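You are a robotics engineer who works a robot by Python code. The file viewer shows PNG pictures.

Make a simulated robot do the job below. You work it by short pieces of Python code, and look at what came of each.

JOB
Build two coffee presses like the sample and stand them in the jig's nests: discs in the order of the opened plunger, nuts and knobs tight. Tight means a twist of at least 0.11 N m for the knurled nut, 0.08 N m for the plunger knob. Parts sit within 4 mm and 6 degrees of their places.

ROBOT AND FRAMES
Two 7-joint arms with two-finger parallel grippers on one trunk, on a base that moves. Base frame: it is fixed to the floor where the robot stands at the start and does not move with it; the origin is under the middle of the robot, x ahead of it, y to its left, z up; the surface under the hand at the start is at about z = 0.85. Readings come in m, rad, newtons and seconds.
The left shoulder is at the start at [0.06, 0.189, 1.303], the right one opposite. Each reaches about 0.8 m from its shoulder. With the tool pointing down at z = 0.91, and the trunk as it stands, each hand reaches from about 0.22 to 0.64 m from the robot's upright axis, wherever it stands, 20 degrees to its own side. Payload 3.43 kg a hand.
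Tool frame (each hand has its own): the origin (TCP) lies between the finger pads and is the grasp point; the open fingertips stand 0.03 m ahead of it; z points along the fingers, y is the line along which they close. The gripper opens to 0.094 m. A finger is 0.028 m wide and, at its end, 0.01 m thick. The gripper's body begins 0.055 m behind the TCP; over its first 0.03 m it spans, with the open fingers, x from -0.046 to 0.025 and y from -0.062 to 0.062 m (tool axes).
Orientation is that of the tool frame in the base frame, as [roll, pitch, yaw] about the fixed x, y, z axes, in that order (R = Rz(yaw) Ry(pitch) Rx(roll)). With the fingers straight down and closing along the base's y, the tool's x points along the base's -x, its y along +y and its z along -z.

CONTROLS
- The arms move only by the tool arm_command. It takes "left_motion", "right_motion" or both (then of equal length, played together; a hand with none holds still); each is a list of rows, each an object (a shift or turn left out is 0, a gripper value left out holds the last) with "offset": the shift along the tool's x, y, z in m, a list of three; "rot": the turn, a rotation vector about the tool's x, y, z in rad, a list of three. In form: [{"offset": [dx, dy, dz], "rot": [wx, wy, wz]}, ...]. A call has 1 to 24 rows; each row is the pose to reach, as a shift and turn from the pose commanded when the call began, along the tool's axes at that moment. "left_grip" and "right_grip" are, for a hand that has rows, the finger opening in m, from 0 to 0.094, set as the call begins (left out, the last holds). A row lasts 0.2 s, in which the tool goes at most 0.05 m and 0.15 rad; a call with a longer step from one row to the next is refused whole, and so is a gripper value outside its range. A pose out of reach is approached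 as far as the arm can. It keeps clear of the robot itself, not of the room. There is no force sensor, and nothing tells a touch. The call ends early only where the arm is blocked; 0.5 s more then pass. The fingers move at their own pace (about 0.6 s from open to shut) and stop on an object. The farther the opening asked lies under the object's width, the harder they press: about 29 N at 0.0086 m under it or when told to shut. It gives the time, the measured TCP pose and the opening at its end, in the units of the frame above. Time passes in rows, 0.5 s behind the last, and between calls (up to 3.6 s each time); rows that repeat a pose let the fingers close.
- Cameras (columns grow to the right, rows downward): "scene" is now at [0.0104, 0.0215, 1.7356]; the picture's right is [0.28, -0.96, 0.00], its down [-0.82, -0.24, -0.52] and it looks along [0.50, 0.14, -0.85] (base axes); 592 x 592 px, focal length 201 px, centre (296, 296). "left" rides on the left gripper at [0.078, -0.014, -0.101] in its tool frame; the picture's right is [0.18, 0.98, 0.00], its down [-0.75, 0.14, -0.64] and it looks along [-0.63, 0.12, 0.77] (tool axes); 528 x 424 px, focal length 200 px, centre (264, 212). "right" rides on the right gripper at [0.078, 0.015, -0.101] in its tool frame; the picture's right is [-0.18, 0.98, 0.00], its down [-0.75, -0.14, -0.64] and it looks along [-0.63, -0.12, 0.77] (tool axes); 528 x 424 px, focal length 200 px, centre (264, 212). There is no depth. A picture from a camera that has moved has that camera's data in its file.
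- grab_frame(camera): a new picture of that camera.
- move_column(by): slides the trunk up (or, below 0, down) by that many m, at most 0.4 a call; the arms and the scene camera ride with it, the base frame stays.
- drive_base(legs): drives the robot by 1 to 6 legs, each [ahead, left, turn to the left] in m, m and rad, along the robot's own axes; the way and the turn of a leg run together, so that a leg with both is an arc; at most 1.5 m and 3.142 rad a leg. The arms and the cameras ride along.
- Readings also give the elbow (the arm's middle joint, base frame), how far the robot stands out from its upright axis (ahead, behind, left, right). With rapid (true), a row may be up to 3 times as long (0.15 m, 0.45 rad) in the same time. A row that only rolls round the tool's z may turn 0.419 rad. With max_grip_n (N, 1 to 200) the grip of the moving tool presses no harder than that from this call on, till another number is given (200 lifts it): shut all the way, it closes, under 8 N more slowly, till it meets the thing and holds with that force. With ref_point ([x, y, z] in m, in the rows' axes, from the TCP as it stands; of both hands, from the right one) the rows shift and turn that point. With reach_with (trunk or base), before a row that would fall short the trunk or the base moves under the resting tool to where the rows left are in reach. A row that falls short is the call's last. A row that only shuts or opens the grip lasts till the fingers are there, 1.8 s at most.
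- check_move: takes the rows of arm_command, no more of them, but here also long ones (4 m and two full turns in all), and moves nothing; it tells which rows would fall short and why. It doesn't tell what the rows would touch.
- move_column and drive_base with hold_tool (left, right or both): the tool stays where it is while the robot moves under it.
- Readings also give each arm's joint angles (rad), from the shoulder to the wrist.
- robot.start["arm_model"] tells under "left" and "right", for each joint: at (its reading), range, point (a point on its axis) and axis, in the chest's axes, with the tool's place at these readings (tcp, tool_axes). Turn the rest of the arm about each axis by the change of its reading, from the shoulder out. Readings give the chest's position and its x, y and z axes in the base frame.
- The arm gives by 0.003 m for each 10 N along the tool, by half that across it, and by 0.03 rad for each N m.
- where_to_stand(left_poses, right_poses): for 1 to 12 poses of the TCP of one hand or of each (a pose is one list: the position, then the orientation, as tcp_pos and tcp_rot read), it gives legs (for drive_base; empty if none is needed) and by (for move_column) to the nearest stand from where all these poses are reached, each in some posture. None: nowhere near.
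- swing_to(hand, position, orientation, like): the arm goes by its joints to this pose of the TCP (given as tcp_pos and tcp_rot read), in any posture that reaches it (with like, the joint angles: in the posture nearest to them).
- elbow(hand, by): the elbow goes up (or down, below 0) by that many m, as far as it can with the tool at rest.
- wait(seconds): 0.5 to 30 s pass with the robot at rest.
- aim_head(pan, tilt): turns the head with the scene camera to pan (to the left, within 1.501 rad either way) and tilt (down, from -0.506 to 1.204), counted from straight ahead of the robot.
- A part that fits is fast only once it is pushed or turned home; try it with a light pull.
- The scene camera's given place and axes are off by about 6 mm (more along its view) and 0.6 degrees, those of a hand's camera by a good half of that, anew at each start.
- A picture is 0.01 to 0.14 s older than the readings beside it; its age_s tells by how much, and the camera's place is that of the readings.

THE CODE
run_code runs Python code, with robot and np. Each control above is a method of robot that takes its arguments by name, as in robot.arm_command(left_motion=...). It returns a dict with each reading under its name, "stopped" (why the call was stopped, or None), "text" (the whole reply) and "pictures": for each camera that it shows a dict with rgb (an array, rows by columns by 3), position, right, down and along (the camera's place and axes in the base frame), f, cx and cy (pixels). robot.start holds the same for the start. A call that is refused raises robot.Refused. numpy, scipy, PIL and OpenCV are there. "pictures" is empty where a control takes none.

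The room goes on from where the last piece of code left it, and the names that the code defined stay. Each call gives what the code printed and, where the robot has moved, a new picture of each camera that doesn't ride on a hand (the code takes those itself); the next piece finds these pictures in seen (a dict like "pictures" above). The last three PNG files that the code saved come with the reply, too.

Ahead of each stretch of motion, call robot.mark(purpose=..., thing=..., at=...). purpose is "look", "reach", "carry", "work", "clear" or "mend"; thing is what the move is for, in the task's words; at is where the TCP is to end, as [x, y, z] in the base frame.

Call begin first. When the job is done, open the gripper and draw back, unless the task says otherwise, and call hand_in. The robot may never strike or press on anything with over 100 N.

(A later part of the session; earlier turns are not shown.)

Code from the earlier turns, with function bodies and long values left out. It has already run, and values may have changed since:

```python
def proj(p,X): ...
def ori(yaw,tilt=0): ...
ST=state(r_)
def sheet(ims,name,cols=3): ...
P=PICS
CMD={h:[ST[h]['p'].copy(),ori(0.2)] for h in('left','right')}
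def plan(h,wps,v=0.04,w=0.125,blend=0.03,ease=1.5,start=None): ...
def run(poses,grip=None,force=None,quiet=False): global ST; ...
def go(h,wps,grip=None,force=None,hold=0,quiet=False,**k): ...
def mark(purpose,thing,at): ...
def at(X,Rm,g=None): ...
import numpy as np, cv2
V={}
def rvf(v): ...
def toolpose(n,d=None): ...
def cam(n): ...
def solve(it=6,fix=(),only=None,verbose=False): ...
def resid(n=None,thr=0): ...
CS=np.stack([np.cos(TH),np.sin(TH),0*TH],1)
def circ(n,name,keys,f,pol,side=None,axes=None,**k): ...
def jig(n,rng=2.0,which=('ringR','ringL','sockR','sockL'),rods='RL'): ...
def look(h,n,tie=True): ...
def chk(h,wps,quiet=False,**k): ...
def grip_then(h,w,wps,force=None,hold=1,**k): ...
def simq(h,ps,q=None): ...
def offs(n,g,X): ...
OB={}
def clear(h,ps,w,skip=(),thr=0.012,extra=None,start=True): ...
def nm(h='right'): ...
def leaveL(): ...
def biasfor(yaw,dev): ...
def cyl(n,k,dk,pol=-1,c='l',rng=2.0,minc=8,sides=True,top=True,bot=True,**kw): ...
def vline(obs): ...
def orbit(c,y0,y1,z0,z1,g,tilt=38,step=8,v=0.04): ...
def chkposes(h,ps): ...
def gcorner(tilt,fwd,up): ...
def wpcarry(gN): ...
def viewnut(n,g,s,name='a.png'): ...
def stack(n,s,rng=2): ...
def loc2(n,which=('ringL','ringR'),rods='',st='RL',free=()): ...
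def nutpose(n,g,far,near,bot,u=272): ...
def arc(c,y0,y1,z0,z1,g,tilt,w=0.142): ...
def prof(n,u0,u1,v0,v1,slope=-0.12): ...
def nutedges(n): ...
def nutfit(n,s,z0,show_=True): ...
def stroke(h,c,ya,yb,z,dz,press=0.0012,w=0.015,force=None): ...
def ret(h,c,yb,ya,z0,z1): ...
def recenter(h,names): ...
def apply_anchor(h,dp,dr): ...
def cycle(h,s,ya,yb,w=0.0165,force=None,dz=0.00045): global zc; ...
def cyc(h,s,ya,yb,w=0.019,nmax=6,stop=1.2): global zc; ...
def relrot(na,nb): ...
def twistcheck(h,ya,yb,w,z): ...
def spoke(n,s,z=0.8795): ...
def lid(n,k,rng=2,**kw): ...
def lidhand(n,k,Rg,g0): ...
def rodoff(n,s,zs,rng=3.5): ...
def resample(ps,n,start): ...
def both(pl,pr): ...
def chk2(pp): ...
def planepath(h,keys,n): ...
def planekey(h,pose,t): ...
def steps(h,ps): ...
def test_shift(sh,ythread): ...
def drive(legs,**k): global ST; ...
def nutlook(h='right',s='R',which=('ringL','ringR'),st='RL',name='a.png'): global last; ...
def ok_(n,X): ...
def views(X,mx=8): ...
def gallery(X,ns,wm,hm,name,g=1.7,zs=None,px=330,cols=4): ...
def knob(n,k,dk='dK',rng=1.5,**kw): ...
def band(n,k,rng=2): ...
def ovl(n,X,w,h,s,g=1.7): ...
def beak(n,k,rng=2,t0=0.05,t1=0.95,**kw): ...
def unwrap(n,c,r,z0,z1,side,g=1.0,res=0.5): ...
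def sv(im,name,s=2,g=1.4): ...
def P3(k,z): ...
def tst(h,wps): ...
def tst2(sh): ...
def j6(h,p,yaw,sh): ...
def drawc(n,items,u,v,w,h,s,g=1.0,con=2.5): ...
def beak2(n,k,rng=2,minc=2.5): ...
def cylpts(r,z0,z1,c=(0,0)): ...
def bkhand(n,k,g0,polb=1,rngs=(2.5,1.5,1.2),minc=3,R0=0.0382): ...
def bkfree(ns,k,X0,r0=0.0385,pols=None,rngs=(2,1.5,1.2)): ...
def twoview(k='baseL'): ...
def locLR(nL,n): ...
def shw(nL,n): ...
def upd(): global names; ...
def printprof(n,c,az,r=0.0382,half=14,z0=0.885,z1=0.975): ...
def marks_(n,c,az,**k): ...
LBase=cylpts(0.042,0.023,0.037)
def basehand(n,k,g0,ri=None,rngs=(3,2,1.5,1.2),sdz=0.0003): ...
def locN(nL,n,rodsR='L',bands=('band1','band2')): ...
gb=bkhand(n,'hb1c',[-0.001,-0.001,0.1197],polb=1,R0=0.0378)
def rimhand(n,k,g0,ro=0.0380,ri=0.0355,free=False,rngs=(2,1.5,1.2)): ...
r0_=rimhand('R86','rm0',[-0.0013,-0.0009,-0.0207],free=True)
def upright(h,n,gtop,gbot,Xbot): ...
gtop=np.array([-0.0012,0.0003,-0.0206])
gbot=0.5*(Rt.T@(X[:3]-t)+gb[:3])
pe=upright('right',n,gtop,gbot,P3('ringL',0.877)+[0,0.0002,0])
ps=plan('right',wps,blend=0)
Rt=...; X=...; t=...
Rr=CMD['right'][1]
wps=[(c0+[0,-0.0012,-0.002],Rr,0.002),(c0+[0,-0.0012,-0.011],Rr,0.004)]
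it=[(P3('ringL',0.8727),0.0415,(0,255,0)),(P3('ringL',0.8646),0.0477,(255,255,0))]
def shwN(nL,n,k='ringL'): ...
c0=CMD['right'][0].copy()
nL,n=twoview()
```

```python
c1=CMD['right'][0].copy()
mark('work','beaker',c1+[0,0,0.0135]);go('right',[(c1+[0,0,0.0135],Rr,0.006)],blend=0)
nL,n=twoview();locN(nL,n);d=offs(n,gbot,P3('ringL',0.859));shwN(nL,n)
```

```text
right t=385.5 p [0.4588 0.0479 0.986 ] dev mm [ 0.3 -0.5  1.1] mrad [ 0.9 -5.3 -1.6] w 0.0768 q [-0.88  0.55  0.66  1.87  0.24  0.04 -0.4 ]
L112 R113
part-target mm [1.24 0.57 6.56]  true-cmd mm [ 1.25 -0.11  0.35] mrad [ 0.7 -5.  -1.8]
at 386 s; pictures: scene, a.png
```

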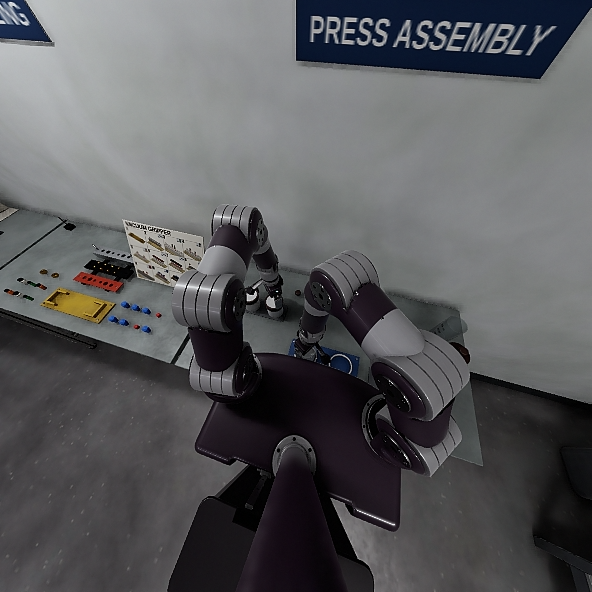

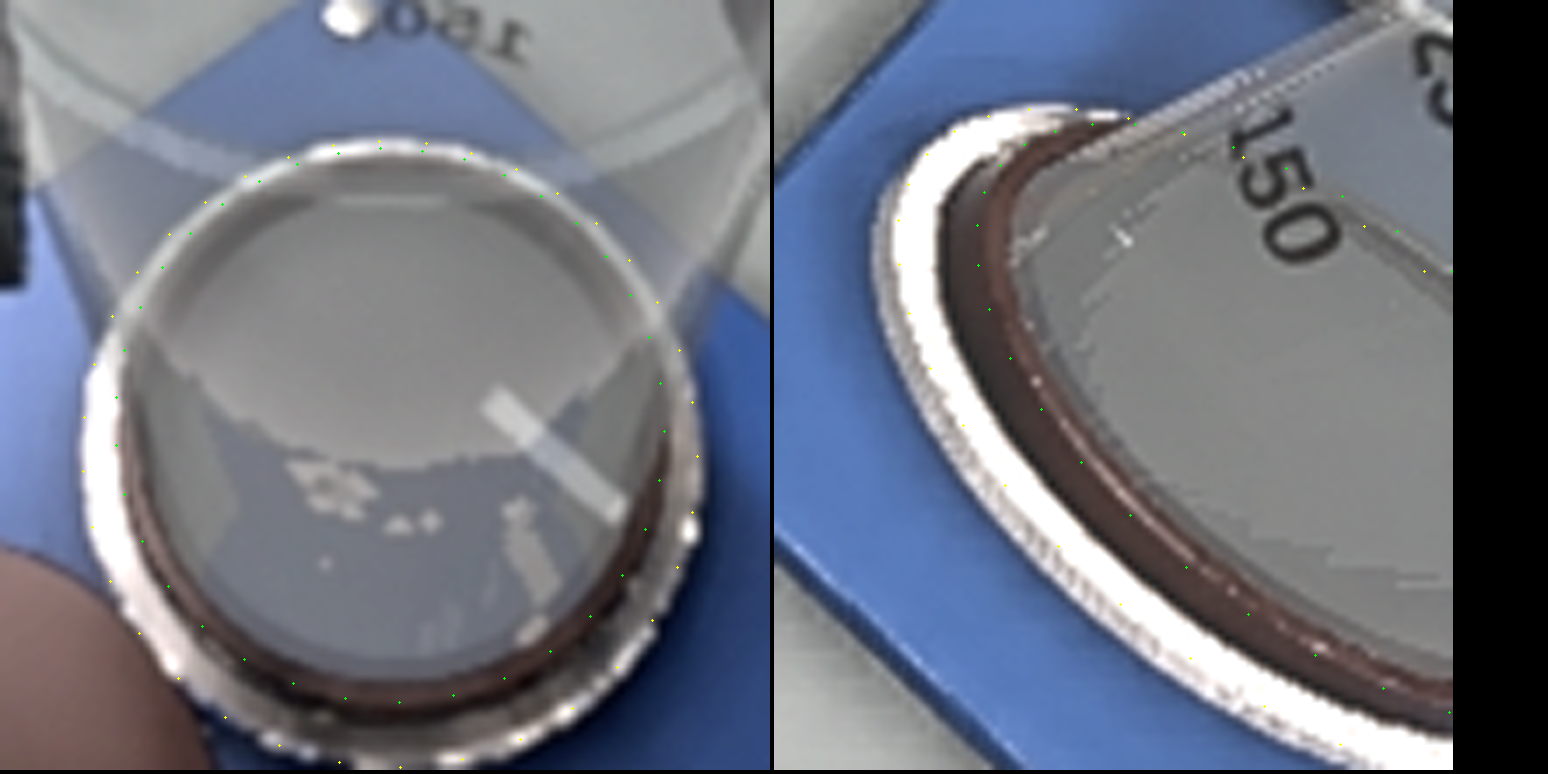

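```python
c1=CMD['right'][0].copy()
mark('carry','beaker',c1-[0,0,0.004]);go('right',[(c1+[-0.0008,-0.0004,-0.0048],Rr,0.004)],blend=0)
nL,n=twoview();locN(nL,n);d=offs(n,gbot,P3('ringL',0.859));shwN(nL,n)
dL=offs(nL,np.zeros(3),P3('band1',1.005))
OB['bkL']=(V['ringL'][0],V['ringL'][1],0.0385,1.003)
c1=CMD['right'][0].copy()
wr=[(np.r_[c1[:2],1.05],ori(60),0.025),([0.545,-0.12,1.05],ori(20)),([0.625,-0.235,0.99],ori(-10)),(P3('baseR',0.93),ori(-20),0.03)]
pr=[tuple(CMD['right'])]+plan('right',wr,v=0.04,blend=0.03)
clear('right',pr,0.094,thr=0.03)
for y in(-25,-35,-45): clear('right',[(P3('ringR',0.92),ori(y)),(P3('ringR',0.8965),ori(y))],0.094,thr=0.03,start=False)
clear('right',[(P3('baseR',0.888),ori(-20))],0.094,thr=0.03,start=False)
tl=np.r_[CMD['left'][0][:2]-dL[:2],0.9595]
clear('left',[(tl,ori(-45))],0.094,thr=0.03)
print(np.round(np.array(simq('right',pr))[:,4:7],2).T)
```

```text
right t=386.4 p [0.4589 0.0471 0.9812] dev mm [ 1.2 -0.9  1.1] mrad [ 0.9 -5.3  0.4] w 0.0768 q [-0.88  0.55  0.69  1.84  0.25  0.03 -0.41]
L114 R115
part-target mm [1.28 0.54 2.07]  true-cmd mm [2.09 0.26 0.67] mrad [ 1.7 -5.  -1.2]
part-target mm [ 1.25 -1.09  0.28]  true-cmd mm [ 1.25 -1.09  0.28] mrad [-1.6 -3.6  2.9]
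clear: {'finger-bkL': (np.float64(7.5), 0)}
clear: {'finger-floor': (np.float64(7.5), 0), 'finger-ringR': (np.float64(1.5), 0), 'cam-rodR': (np.float64(16.1), 0)}
clear: {'finger-floor': (np.float64(7.5), 0), 'finger-ringR': (np.float64(1.5), 0), 'finger-lidR': (np.float64(24.7), 0), 'cam-rodR': (np.float64(29.6), 0)}
clear: {'finger-floor': (np.float64(7.5), 0), 'finger-ringR': (np.float64(1.5), 0), 'finger-stackR': (np.float64(24.2), 0), 'finger-lidR': (np.float64(16.2), 0), 'cam-bkL': (np.float64(23.7), 0)}
clear: {'finger-floor': (np.float64(7.0), 0), 'finger-baseR': (np.float64(5.4), 0)}
clear: {'finger-band1': (np.float64(5.4), 0), 'finger-band1H': (np.float64(15.3), 0), 'finger-band2': (np.float64(28.6), 0)}
[[ 0.25  0.22  0.08  0.01  0.    0.   -0.   -0.   -0.   -0.   -0.01 -0.01 -0.01 -0.   -0.   -0.   -0.  ]
 [ 0.05  0.05  0.08  0.13  0.15  0.12  0.11  0.1   0.11  0.12  0.13  0.14  0.17  0.2   0.21  0.23  0.23]
 [-0.42 -0.38 -0.24 -0.18 -0.15 -0.13 -0.12 -0.12 -0.12 -0.11 -0.09 -0.05 -0.01  0.05  0.1   0.17  0.19]]
at 386 s; pictures: scene, a.png
```

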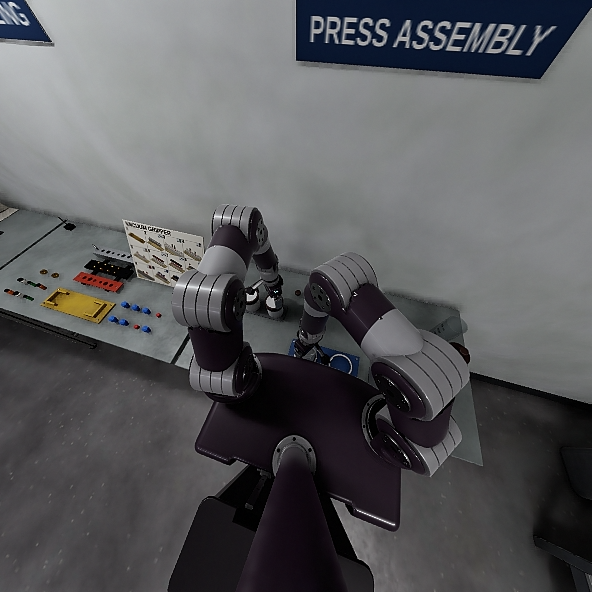

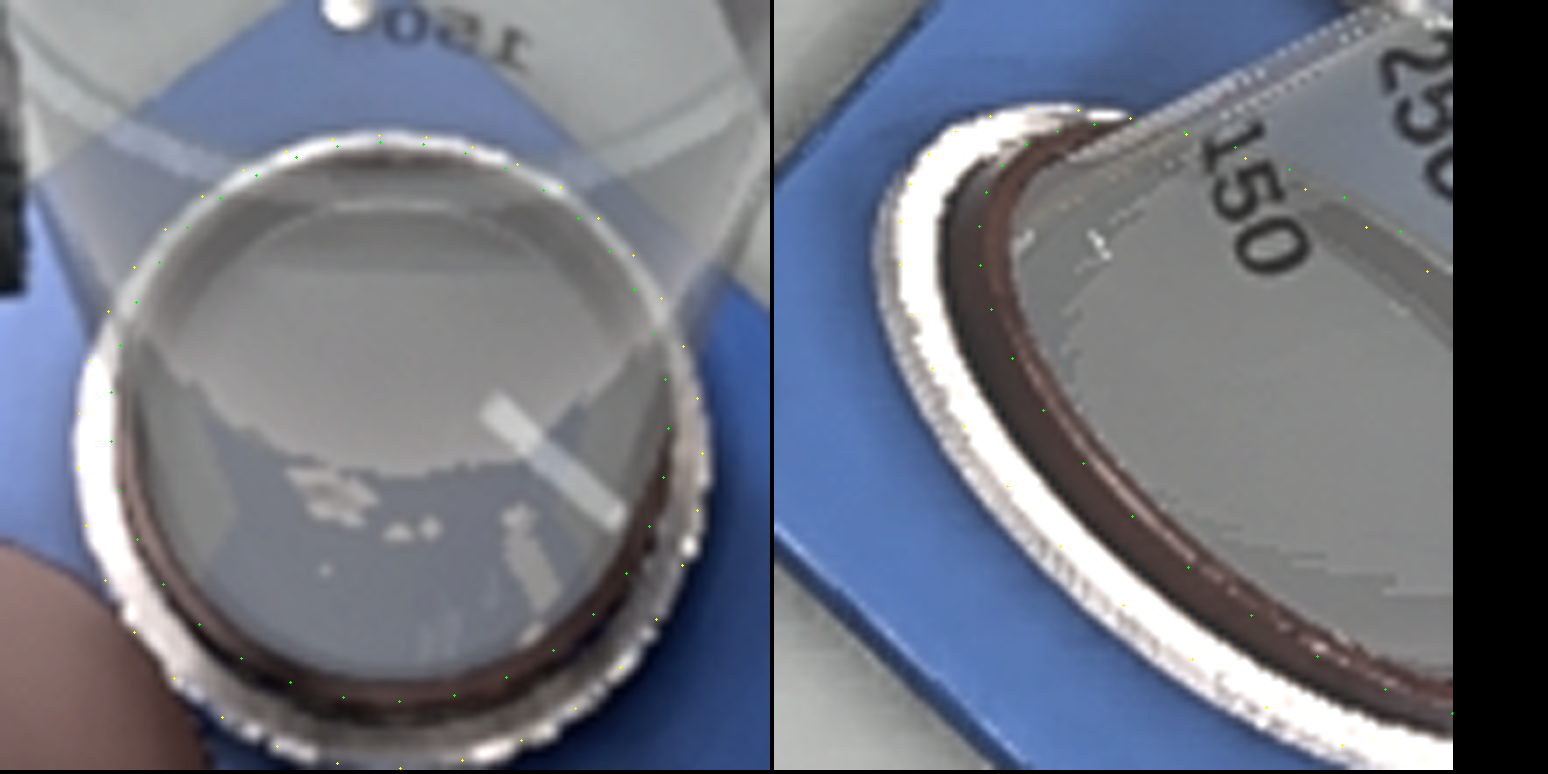

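```python
pl=[tuple(CMD['left'])]*8+plan('left',[(np.r_[tl[:2],0.99],ori(-45),0.01),(tl,ori(-45),0.01)],blend=0)
n_=max(len(pl),len(pr));pp={'left':pl+[pl[-1]]*(n_-len(pl)),'right':pr+[pr[-1]]*(n_-len(pr))}
if chk2(pp):
    mark('reach','base',P3('baseR',0.888));run(pp,{'right':0.094})
    nL,n=twoview();sv(P[n]['rgb'],'c.png');sv(P[nL]['rgb'],'b.png')
```

```text
17 every row is in reach
left t=391.2 p [0.6269 0.2449 0.9612] dev mm [ 1.  -1.4  1.7] mrad [-2.4 -3.3  3.8] w 0.0938 q [ 0.15  0.6   0.85  1.41  0.01  0.27 -0.95]
right t=391.2 p [ 0.6575 -0.2502  0.9303] dev mm [ 0.5 -2.2  0.3] mrad [ 0.4 -0.1  5.7] w 0.0938 q [ 0.16  0.96  0.42  1.52 -0.    0.24  0.18]
L116 R117
at 391 s; pictures: scene, c.png, b.png
```

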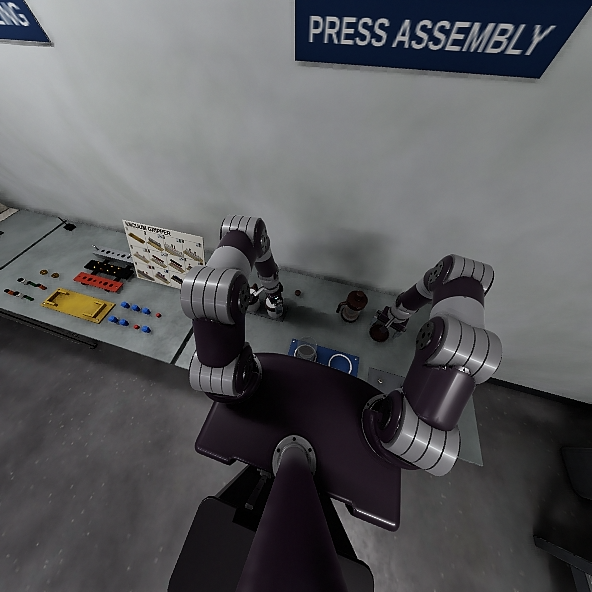

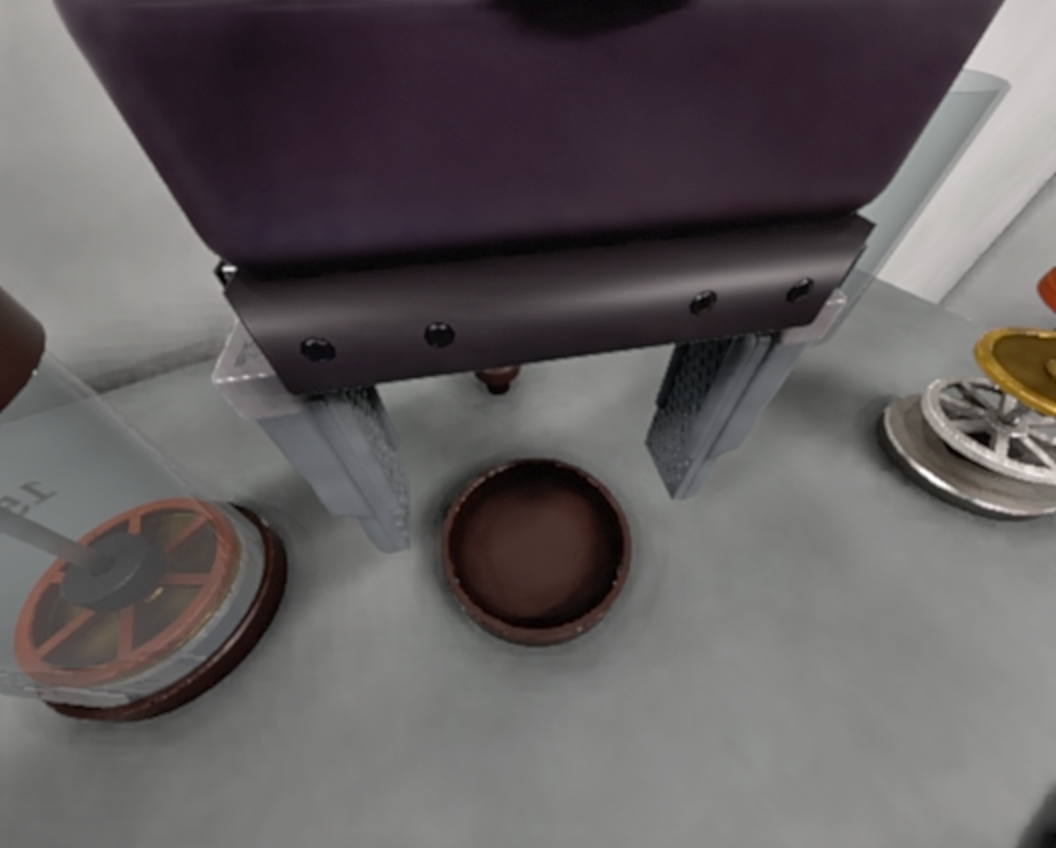

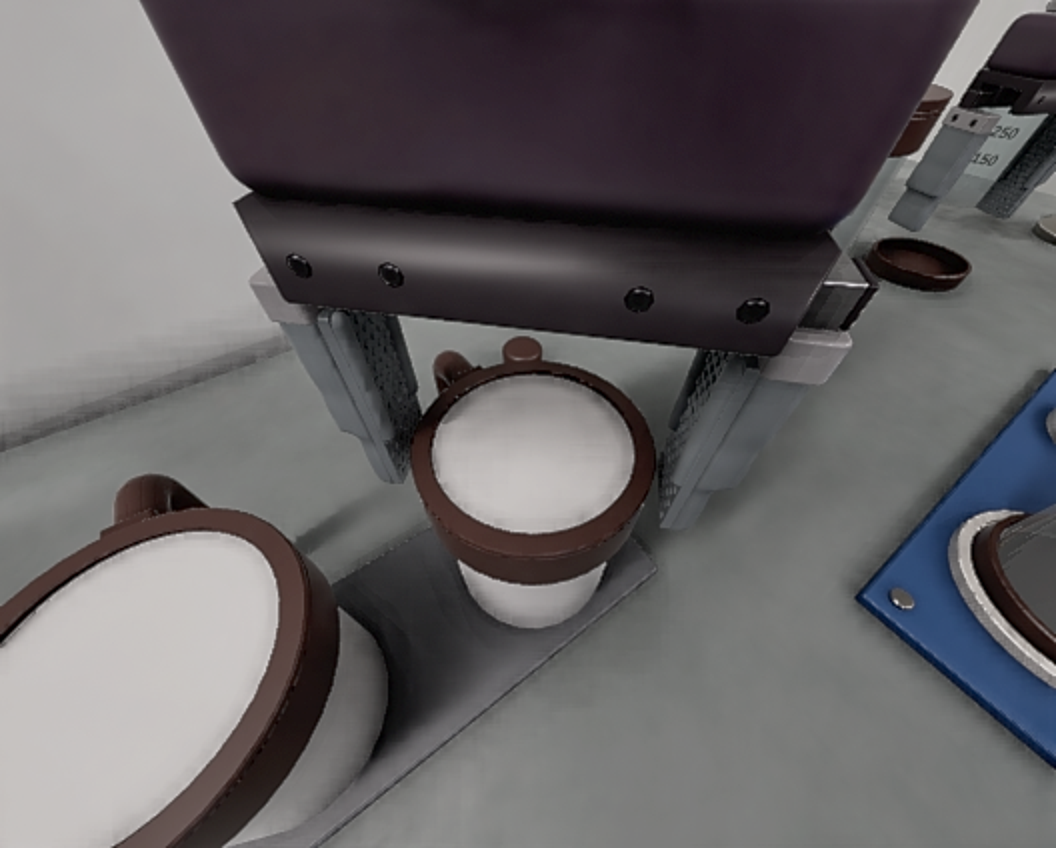

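```python
for rng in(3,2,1.5):
    cyl(n,'baseR','dB2',rng=rng);circ(n,'smpb',['smp','dB2'],lambda c,d:([c[0],c[1],d[0]-d[1]],d[2]),-1,'near',rng=rng,minc=8)
    band(nL,'band1',rng);band(nL,'band2',rng);jig(nL,rng,which=('ringL',),rods='')
    solve(4,only=['d_'+n,'d_'+nL])
resid(n);resid(nL)
dL=offs(nL,np.zeros(3),P3('band1',0.96));print(np.round(ori(-45).T@dL*1e3,1))
d=offs(n,np.zeros(3),P3('baseR',0.93));print(np.round(ori(-20).T@d*1e3,1))
c0=CMD['right'][0].copy();Rr=CMD['right'][1];tgt=np.r_[c0[:2]-d[:2]*0.8,0.8875]
if np.linalg.norm(d[:2])<0.004:
    mark('reach','base',tgt);go('right',[(np.r_[tgt[:2],0.912],Rr,0.018),(tgt,Rr,0.012)],blend=0)
    n=nm();look('right',n);print(n)
    for rng in(3,2,1.5):
        cyl(n,'baseR','dB2',rng=rng);circ(n,'smpb',['smp','dB2'],lambda c,d:([c[0],c[1],d[0]-d[1]],d[2]),-1,'near',rng=rng,minc=8);solve(4,only=['d_'+n])
    d=offs(n,np.zeros(3),P3('baseR',0.888));print(np.round(ori(-20).T@d*1e3,1));sv(P[n]['rgb'],'c.png');nRb=n
```

```text
('R117', 'cmd', 'c') 6 rms 0.78 [ 0.6 -0.5 -0.2  0.3 -0.1  1.7]
('R117', 'baseRt', 'e') 28 rms 0.40 
('R117', 'baseRb', 'e') 19 rms 0.43 
('R117', 'baseRs-1', 'e') 40 rms 0.44 
('R117', 'smpb', 'e') 28 rms 0.35 
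('L116', 'cmd', 'c') 6 rms 0.78 [ 0.4 -0.3  0.6 -0.  -1.5  0.9]
('L116', 'band1w', 'e') 70 rms 1.05 
('L116', 'band1b', 'e') 15 rms 0.45 
('L116', 'band1s1', 'e') 40 rms 0.68 
('L116', 'band1s-1', 'e') 34 rms 1.35 
('L116', 'band2w', 'e') 46 rms 1.06 
('L116', 'band2b', 'e') 17 rms 0.46 
('L116', 'band2s-1', 'e') 35 rms 1.56 
('L116', 'ringLo', 'e') 28 rms 0.70 
('L116', 'ringLi', 'e') 24 rms 1.10 
part-target mm [-0.35 -0.1   0.37]  true-cmd mm [ 0.9  -1.19  0.87] mrad [-0.6 -5.1  2.3]
[ 0.2 -0.3 -0.4]
part-target mm [ 0.79 -0.96  0.63]  true-cmd mm [ 0.79 -0.96  0.63] mrad [-0.2 -0.8  6.2]
[-1.1 -0.6 -0.6]
right t=392.7 p [ 0.6572 -0.2492  0.8875] dev mm [ 0.8 -1.9  0. ] mrad [ 0.4 -0.1  5.7] w 0.0938 q [ 0.16  1.09  0.43  1.42 -0.    0.2   0.19]
R118
part-target mm [-0.08  0.27 -0.17]  true-cmd mm [ 0.55 -0.49  0.33] mrad [-0.1 -0.2  5.6]
[0.2 0.2 0.2]
at 393 s; pictures: scene, c.png
```

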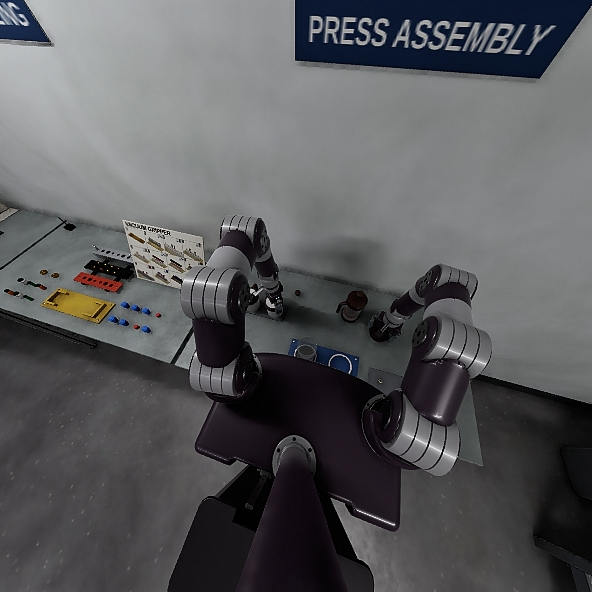

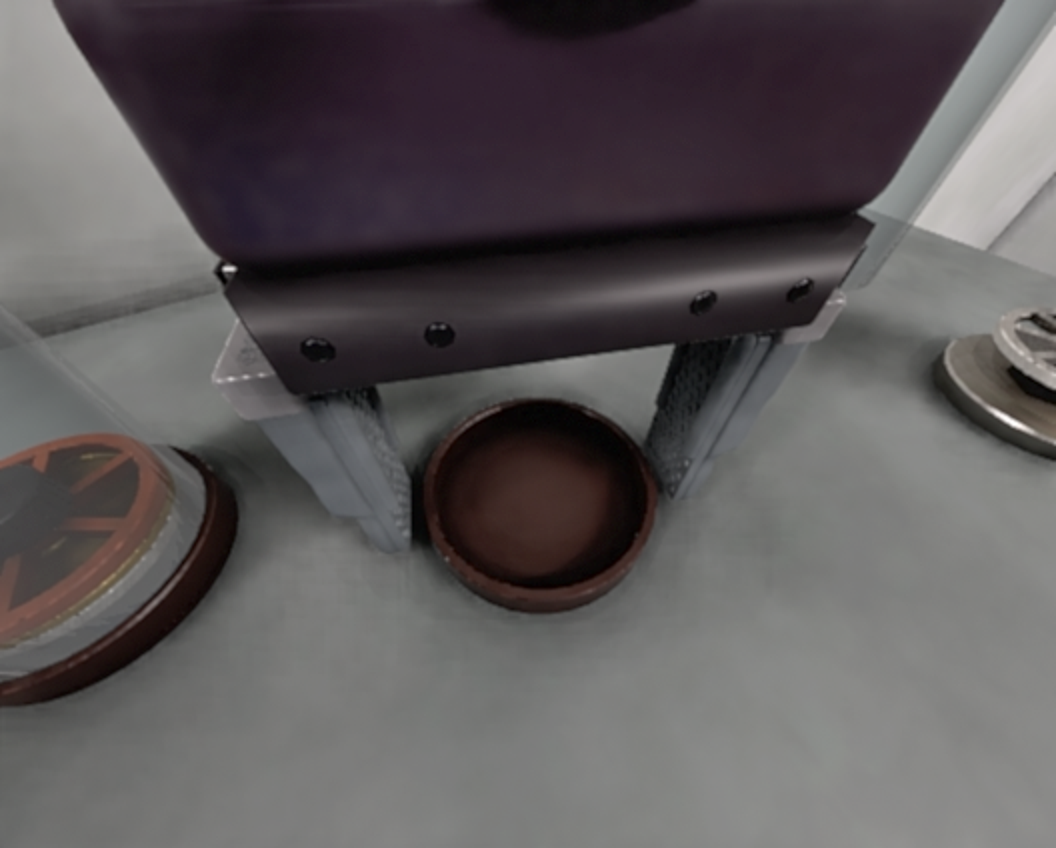

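```python
OB.pop('baseR',None);c0=CMD['right'][0].copy()
gB=np.array([-0.0002,0,0.0362])
pe=at(P3('ringR',0.8715),ori(-36),gB)
wps=[(c0+[0,0,0.025],ori(-20),0.015),([0.56,-0.185,0.92],ori(-29)),(pe[0]+[0.022,-0.016,0.005],ori(-36)),(pe[0],pe[1],0.015)]
ps=plan('right',wps,v=0.04,blend=0.03);m=clear('right',ps[1:],0.084,thr=0.03,extra=LBase,start=False)
ok=chk('right',wps+[(pe[0]-[0,0,0.014],pe[1],0.005)],v=0.04,blend=0.03);print(np.round(np.array(simq('right',ps))[:,:7],2).T)
```

```text
clear: {'finger-floor': (np.float64(18.7), 7), 'load-floor': (np.float64(11.7), 7), 'load-ringR': (np.float64(5.7), 7), 'finger-ringR': (np.float64(12.7), 7), 'load-lidR': (np.float64(7.7), 7), 'load-stackR': (np.float64(14.2), 7), 'finger-lidR': (np.float64(23.5), 7), 'load-sockR': (np.float64(24.0), 7)}
13 rows: every row is in reach
[[ 0.15  0.15  0.12  0.07 -0.01 -0.11 -0.24 -0.34 -0.4  -0.43]
 [ 1.08  1.03  0.96  0.88  0.83  0.8   0.79  0.79  0.79  0.8 ]
 [ 0.42  0.43  0.48  0.55  0.62  0.68  0.73  0.76  0.78  0.78]
 [ 1.43  1.47  1.57  1.68  1.77  1.84  1.89  1.91  1.92  1.92]
 [-0.   -0.   -0.01 -0.02  0.01  0.01  0.    0.    0.    0.  ]
 [ 0.21  0.21  0.14  0.03 -0.08 -0.17 -0.26 -0.32 -0.35 -0.36]
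 [ 0.2   0.2   0.28  0.4   0.5   0.65  0.83  0.97  1.03  1.05]]
at 393 s; pictures: scene
```

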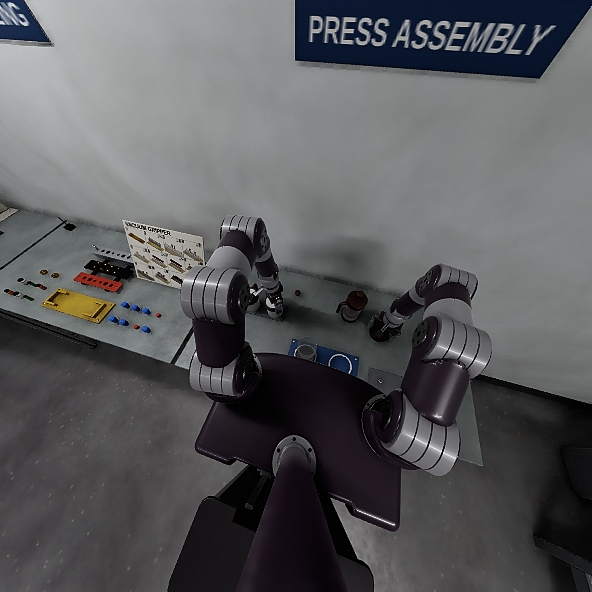

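```python
mark('reach','base',c0);grip_then('right',0.076,[])
if 0.08<ST['right']['w']<0.088:
    mark('carry','base',pe[0]);go('right',wps,v=0.04,blend=0.03)
    n=nm();look('right',n);print(n);sv(P[n]['rgb'],'c.png')
    for rng in(3,2,1.5): jig(n,rng,which=('ringR','ringL'),rods='R');solve(4,only=['d_'+n])
    resid(n);d=offs(n,gB,P3('ringR',0.859));t,Rt=toolpose(n);Xb=t+Rt@gB
    it=[(Xb+[0,0,0.0137],0.042,(0,255,0)),(Xb,0.042,(255,0,0)),(P3('ringR',0.8646),0.0477,(255,255,0)),(P3('ringR',0.8646),0.0428,(0,255,255)),(P3('ringR',0.859),0.0477,(255,0,255))]
    u=proj(cam(n),Xb);t0,R0=toolpose(nRb);X0=t0+R0@gB
    sheet([drawc(n,it,u[0],u[1],140,140,6,con=2.5),drawc(nRb,[(X0+[0,0,0.0137],0.042,(0,255,0)),(X0,0.042,(255,0,0))],u[0],u[1],140,140,6,con=2)],'a.png',2)
```

```text
right t=393.5 p [ 0.6569 -0.249   0.8877] dev mm [ 0.5 -1.7  0.2] mrad [-1.2  1.5  5.7] w 0.083 q [ 0.16  1.08  0.43  1.42 -0.    0.21  0.19]
right t=396.0 p [ 0.4588 -0.1009  0.9082] dev mm [-1.5  0.1  0.5] mrad [2.2 2.1 1.7] w 0.083 q [-0.42  0.78  0.8   1.92 -0.   -0.36  1.04]
R119
('R119', 'cmd', 'c') 6 rms 0.87 [ 0.1  1.  -0.   0.5  0.5  1.7]
('R119', 'ringRo', 'e') 28 rms 1.57 
('R119', 'ringRi', 'e') 27 rms 1.47 
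('R119', 'ringLo', 'e') 22 rms 0.58 
('R119', 'ringLi', 'e') 6 rms 3.12 [-0.9 -2.8 -3.7 -0.1 -4.1 -4.4]
('R119', 'rodR1', 'e') 12 rms 0.58 
('R119', 'rodR-1', 'e') 11 rms 0.97 
part-target mm [ 0.03  0.54 13.09]  true-cmd mm [0.03 0.54 0.59] mrad [0.4 0.9 6.3]
at 396 s; pictures: scene, c.png, a.png
```

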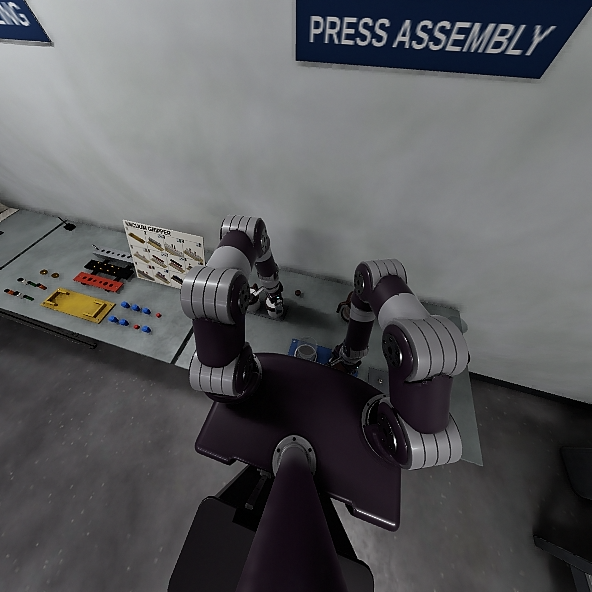

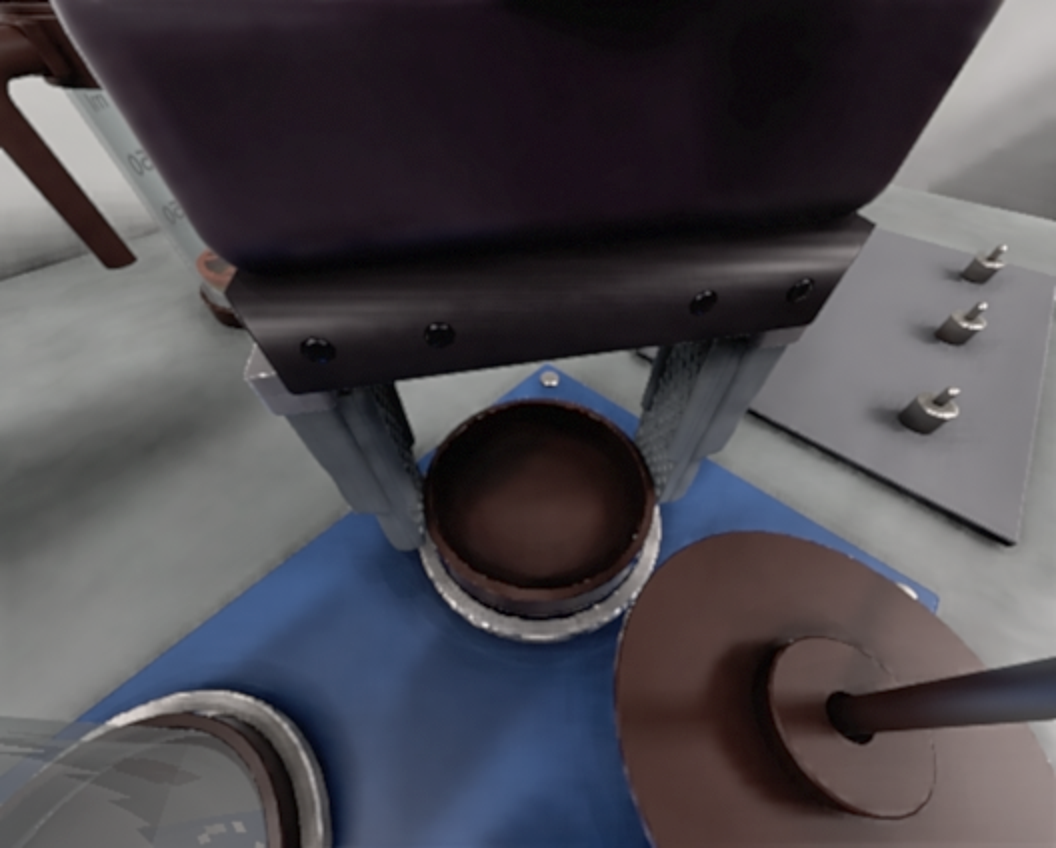

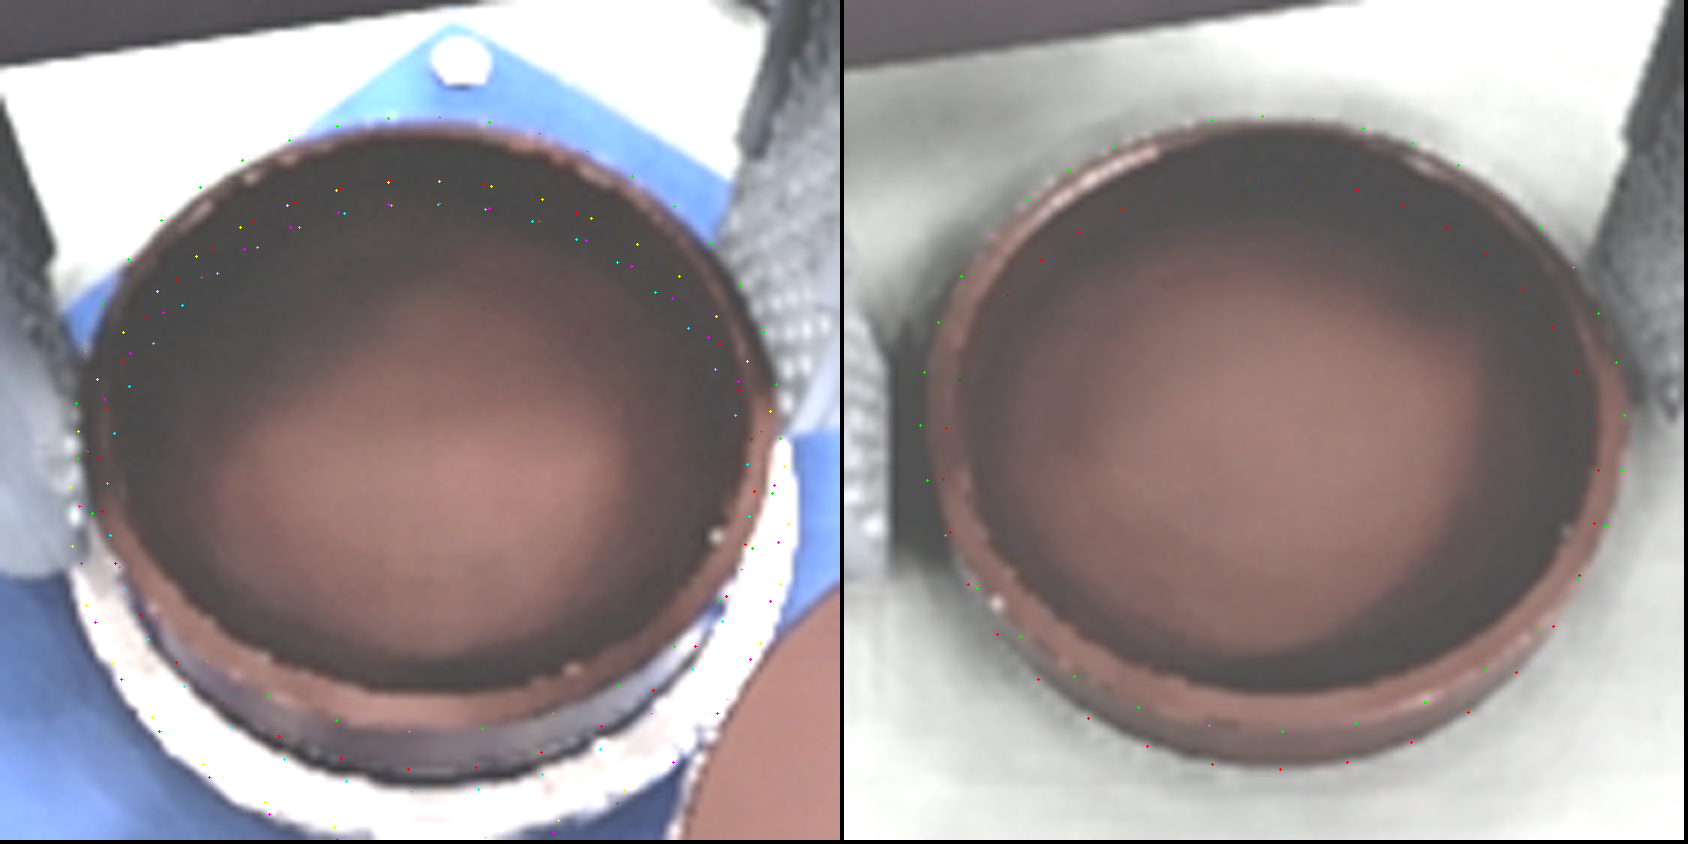

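```python
c0=CMD['right'][0].copy();Rr=CMD['right'][1];xy=c0[:2]-d[:2]
wps=[(np.r_[xy,c0[2]-0.004],Rr,0.005),(np.r_[xy,c0[2]-0.0135],Rr,0.0035)]
mark('carry','base',wps[-1][0]);go('right',wps,blend=0)
n=nm();look('right',n);print(n)
for rng in(3,2,1.5): jig(n,rng,which=('ringR','ringL'),rods='R');solve(4,only=['d_'+n])
d=offs(n,gB,P3('ringR',0.859));t,Rt=toolpose(n);Xb=t+Rt@gB
it=[(Xb+[0,0,0.0137],0.042,(0,255,0)),(P3('ringR',0.8646),0.0477,(255,255,0))]
u=proj(cam(n),Xb);sheet([drawc(n,it,u[0],u[1],140,140,6,con=1.8)],'a.png',1)
# next stretch: right to the second beaker, left takes the band to the first beaker
OB['baseRn']=(V['ringR'][0],V['ringR'][1],0.0415,0.873)
c0=CMD['right'][0].copy()
wr=[(c0+[0,0,0.022],Rr,0.015),([0.54,-0.17,1.0],ori(-20)),([0.70,-0.34,1.035],ori(25)),(P3('bk2',1.03),ori(45),0.035)]
pr=[tuple(CMD['right'])]+plan('right',wr,v=0.04,blend=0.04)
clear('right',pr[2:],0.094,thr=0.035,start=False);clear('right',[(P3('bk2',0.971),ori(45))],0.094,thr=0.035,start=False)
print(chkposes('right',pr[-24:]))
```

```text
right t=397.1 p [ 0.4608 -0.1026  0.8961] dev mm [ 0.5 -1.1  1.9] mrad [2.2 2.1 1.7] w 0.083 q [-0.41  0.83  0.8   1.88 -0.   -0.37  1.04]
R120
part-target mm [ 1.02 -0.6   1.38]  true-cmd mm [ 1.06 -0.05  2.38] mrad [0.  0.5 6.7]
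clear: {'finger-floor': (np.float64(35.0), 0), 'finger-ringR': (np.float64(29.0), 0), 'finger-baseRn': (np.float64(21.3), 0), 'cam-rodR': (np.float64(26.4), 0), 'finger-bk2': (np.float64(8.4), 13), 'finger-opened': (np.float64(31.5), 14)}
clear: {'finger-opened': (np.float64(29.1), 0), 'finger-bk2': (np.float64(8.5), 0), 'body-opened': (np.float64(31.5), 0), 'body-bk2': (np.float64(34.0), 0), 'cam-opened': (np.float64(34.5), 0)}
every row is in reach
at 397 s; pictures: scene, a.png
```

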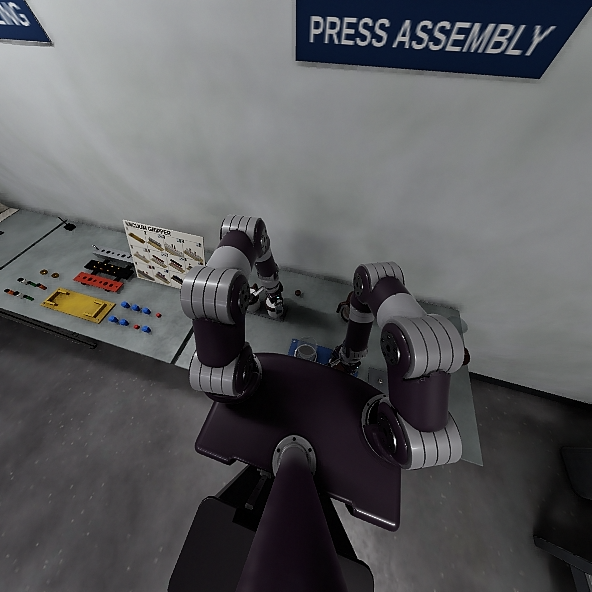

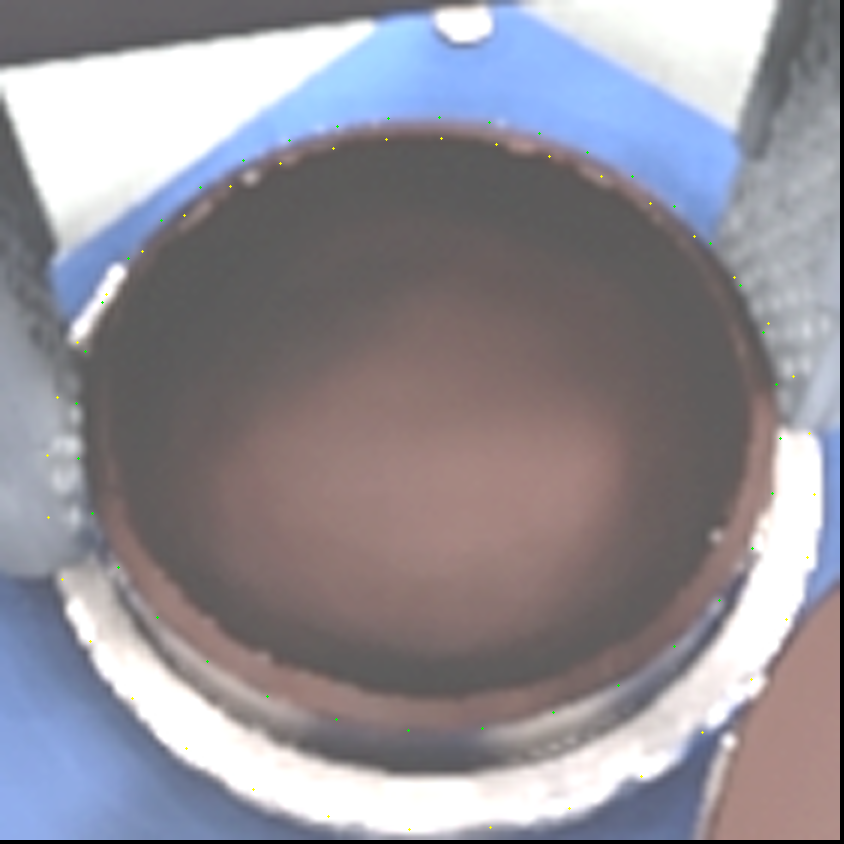

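```python
def bandpts(Rg,g,az=0):
    """band + handle in tool frame; g = centre of band top in the tool frame, Rg = tool orientation at pick-up"""
    e=np.array([np.cos(np.radians(az)),np.sin(np.radians(az)),0])
    W=[CS[::3]*0.0417+[0,0,z] for z in(0,-0.012,-0.0232)]
    W+=[CS[::9]*0.0065+e*0.067+[0,0,z] for z in np.arange(-0.075,-0.004,0.01)]+[np.array([e*r+[0,0,-0.016] for r in(0.045,0.055,0.062)])]
    return np.concatenate(W)@Rg+g
# handle azimuth check from the close pictures
for n_ in('L82','L84','L116'):
    for k in('band1','band2'):
        pass
gH=np.array([-0.0002,0,0.0089]);LH=bandpts(ori(-45),gH)
OB.pop('band1',None);OB.pop('band1H',None);OB['hold1']=(V['band1'][0],V['band1'][1],0.038,0.949)
cl=CMD['left'][0].copy();peL=at(P3('ringL',1.003+0.0232+0.010),ori(78),gH)
wl=[(cl+[0,0,0.032],ori(-45),0.014),([0.575,0.19,1.047],ori(10)),([0.49,0.09,1.047],ori(68)),(peL[0],peL[1],0.025)]
pl=[tuple(CMD['left'])]*2+plan('left',wl,v=0.04,w=0.135,blend=0.025)
clear('left',pl[4:],0.083,thr=0.03,extra=LH,start=False)
wr=[(c0+[0,0,0.022],Rr,0.015),([0.54,-0.17,1.0],ori(-20)),([0.70,-0.34,1.04],ori(25)),(P3('bk2',1.034),ori(45),0.035)]
pr=[tuple(CMD['right'])]+plan('right',wr,v=0.04,blend=0.04)
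clear('right',pr[2:],0.094,thr=0.03,start=False)
n_=max(len(pl),len(pr));pp={'left':pl+[pl[-1]]*(n_-len(pl)),'right':pr+[pr[-1]]*(n_-len(pr))};print(len(pl),len(pr))
print('hand distance',np.round([np.linalg.norm((a[0]-b[0])[:2]) for a,b in zip(pp['left'],pp['right'])],3));ok=chk2(pp)
ims=[]
for n_,k in(('L82','band1'),('L82','band2'),('L84','band1'),('L84','band2')):
    e=np.array([1,0,0]);pts=np.array([P3(k,0.9515)+e*r-[0,0,0.006] for r in np.arange(0.04,0.066,0.003)]+[P3(k,z)+e*0.067 for z in np.arange(0.88,0.94,0.005)])
    u=proj(cam(n_),P3(k,0.92)+e*0.06);ims.append(drawc(n_,[(pts,0,(0,255,0))],u[0],u[1],80,70,6,con=1.5))
sheet(ims,'a.png',2)
```

```text
clear: {'finger-hold1': (np.float64(15.8), 0), 'load-hold1': (np.float64(-11.6), 3), 'load-bkL': (np.float64(10.1), 16), 'finger-bkL': (np.float64(12.3), 16), 'finger-rodL': (np.float64(28.7), 16)}
clear: {'finger-ringR': (np.float64(29.0), 0), 'finger-baseRn': (np.float64(21.3), 0), 'cam-rodR': (np.float64(26.4), 0), 'finger-bk2': (np.float64(12.4), 13)}
22 18
hand distance [0.385 0.385 0.387 0.393 0.4   0.408 0.419 0.434 0.453 0.474 0.497 0.521 0.545 0.569 0.594 0.619 0.644 0.647 0.638 0.626 0.613 0.609]
22 every row is in reach
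at 397 s; pictures: scene, a.png
```

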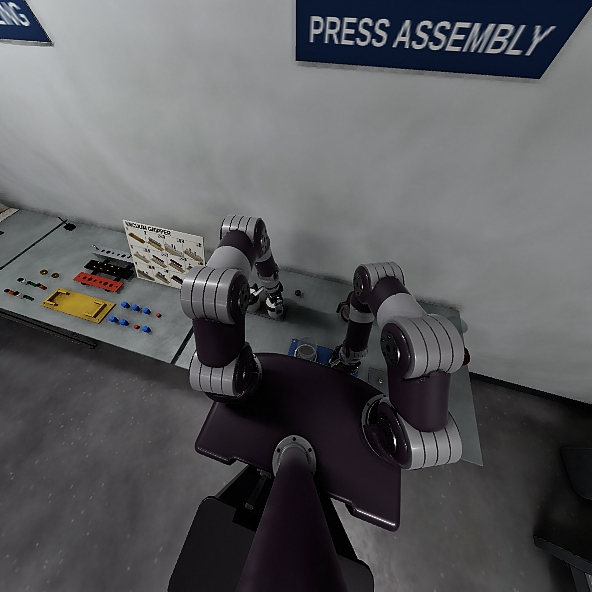

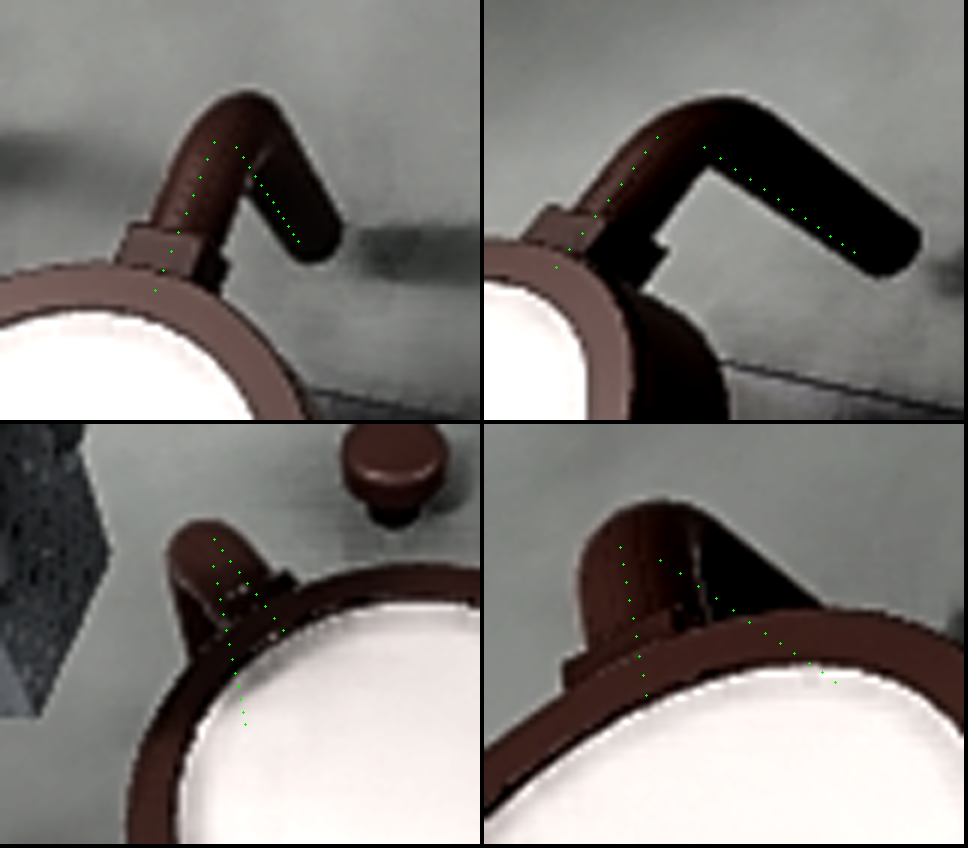

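```python
def bandpts(Rg,g,az=0):
    e=np.array([np.cos(np.radians(az)),np.sin(np.radians(az)),0])
    W=[CS[::3]*0.0417+[0,0,z] for z in(0,-0.012,-0.0232)]
    W+=[CS[::9]*0.0075+e*0.072+[0,0,z] for z in np.arange(-0.086,-0.004,0.01)]+[np.array([e*r+[0,0,-0.02] for r in(0.045,0.055,0.062)])]
    return np.concatenate(W)@Rg+g
LH=bandpts(ori(-45),gH)
OB['band2H']=(V['band2'][0]+0.068,V['band2'][1],0.014,0.952)
wl=[(cl+[0,0,0.03],ori(-45),0.014),(np.r_[cl[:2]+[-0.004,-0.004],1.062],ori(-35),0.035),([0.56,0.175,1.062],ori(25)),([0.485,0.085,1.05],ori(70)),(peL[0],peL[1],0.025)]
pl=[tuple(CMD['left'])]*2+plan('left',wl,v=0.04,w=0.138,blend=0.02)
m=clear('left',pl[5:],0.083,thr=0.03,extra=LH,start=False)
n_=max(len(pl),len(pr));pp={'left':pl+[pl[-1]]*(n_-len(pl)),'right':pr+[pr[-1]]*(n_-len(pr))};print(len(pl),len(pr));ok=chk2(pp)
print(np.round([p[0] for p in pl[:9]],4))
```

```text
clear: {'load-hold1': (np.float64(17.5), 8), 'load-bkL': (np.float64(10.3), 16), 'finger-bkL': (np.float64(12.5), 16), 'finger-rodL': (np.float64(28.7), 16)}
23 18
23 every row is in reach
[[0.6259 0.2462 0.9595]
 [0.6259 0.2462 0.9595]
 [0.6259 0.2462 0.9641]
 [0.6259 0.2462 0.9778]
 [0.6255 0.2458 0.9955]
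 [0.6238 0.2441 1.0289]
 [0.6187 0.2387 1.0572]
 [0.6132 0.2328 1.0612]
 [0.6057 0.2246 1.062 ]]
at 397 s; pictures: scene
```

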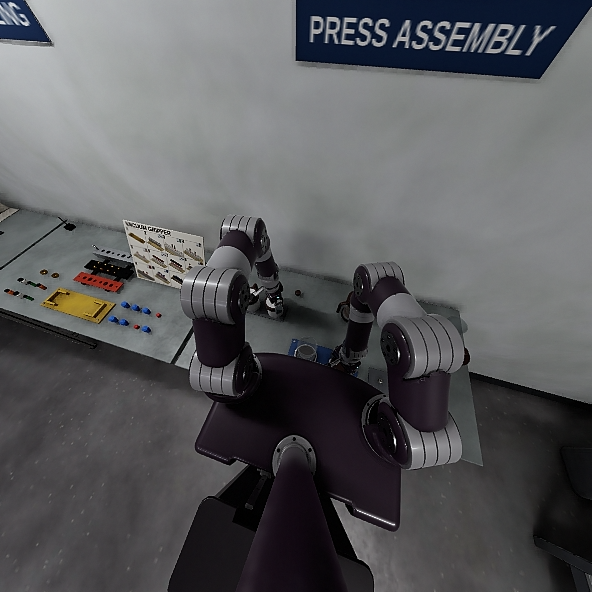

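```python
mark('reach','band with handle',cl)
run({'left':[tuple(CMD['left'])],'right':[tuple(CMD['right'])]},{'left':0.075,'right':0.094})
if 0.08<ST['left']['w']<0.088 and ST['right']['w']>0.092:
    pl2=pl[2:];pr2=pr[1:];n_=max(len(pl2),len(pr2));pp={'left':pl2+[pl2[-1]]*(n_-len(pl2)),'right':pr2+[pr2[-1]]*(n_-len(pr2))}
    mark('carry','band with handle',peL[0]);run(pp)
    nL,n=twoview();sv(P[n]['rgb'],'c.png');sv(P[nL]['rgb'],'b.png')
```

```text
left t=397.7 p [0.6271 0.2475 0.9617] dev mm [1.2 1.2 2.2] mrad [-5.4 -0.3  3.8] w 0.0829 q [ 0.15  0.6   0.85  1.41  0.02  0.28 -0.95]
right t=397.7 p [ 0.4622 -0.1017  0.8947] dev mm [ 1.9 -0.2  0.5] mrad [2.2 2.1 1.7] w 0.0941 q [-0.41  0.83  0.8   1.88 -0.   -0.37  1.04]
left t=403.1 p [0.4612 0.0466 1.0472] dev mm [ 2.1 -2.1  2.1] mrad [-0.3 -1.6 -1.8] w 0.0828 q [-0.65  0.06  0.95  1.98 -0.    0.15  2.01]
right t=403.1 p [ 0.7178 -0.5031  1.0352] dev mm [0.5 0.1 1.2] mrad [ 1.1  2.5 -1.8] w 0.0942 q [ 0.61  1.23  0.01  0.96  0.    0.94 -1.4 ]
L121 R122
at 403 s; pictures: scene, c.png, b.png
```

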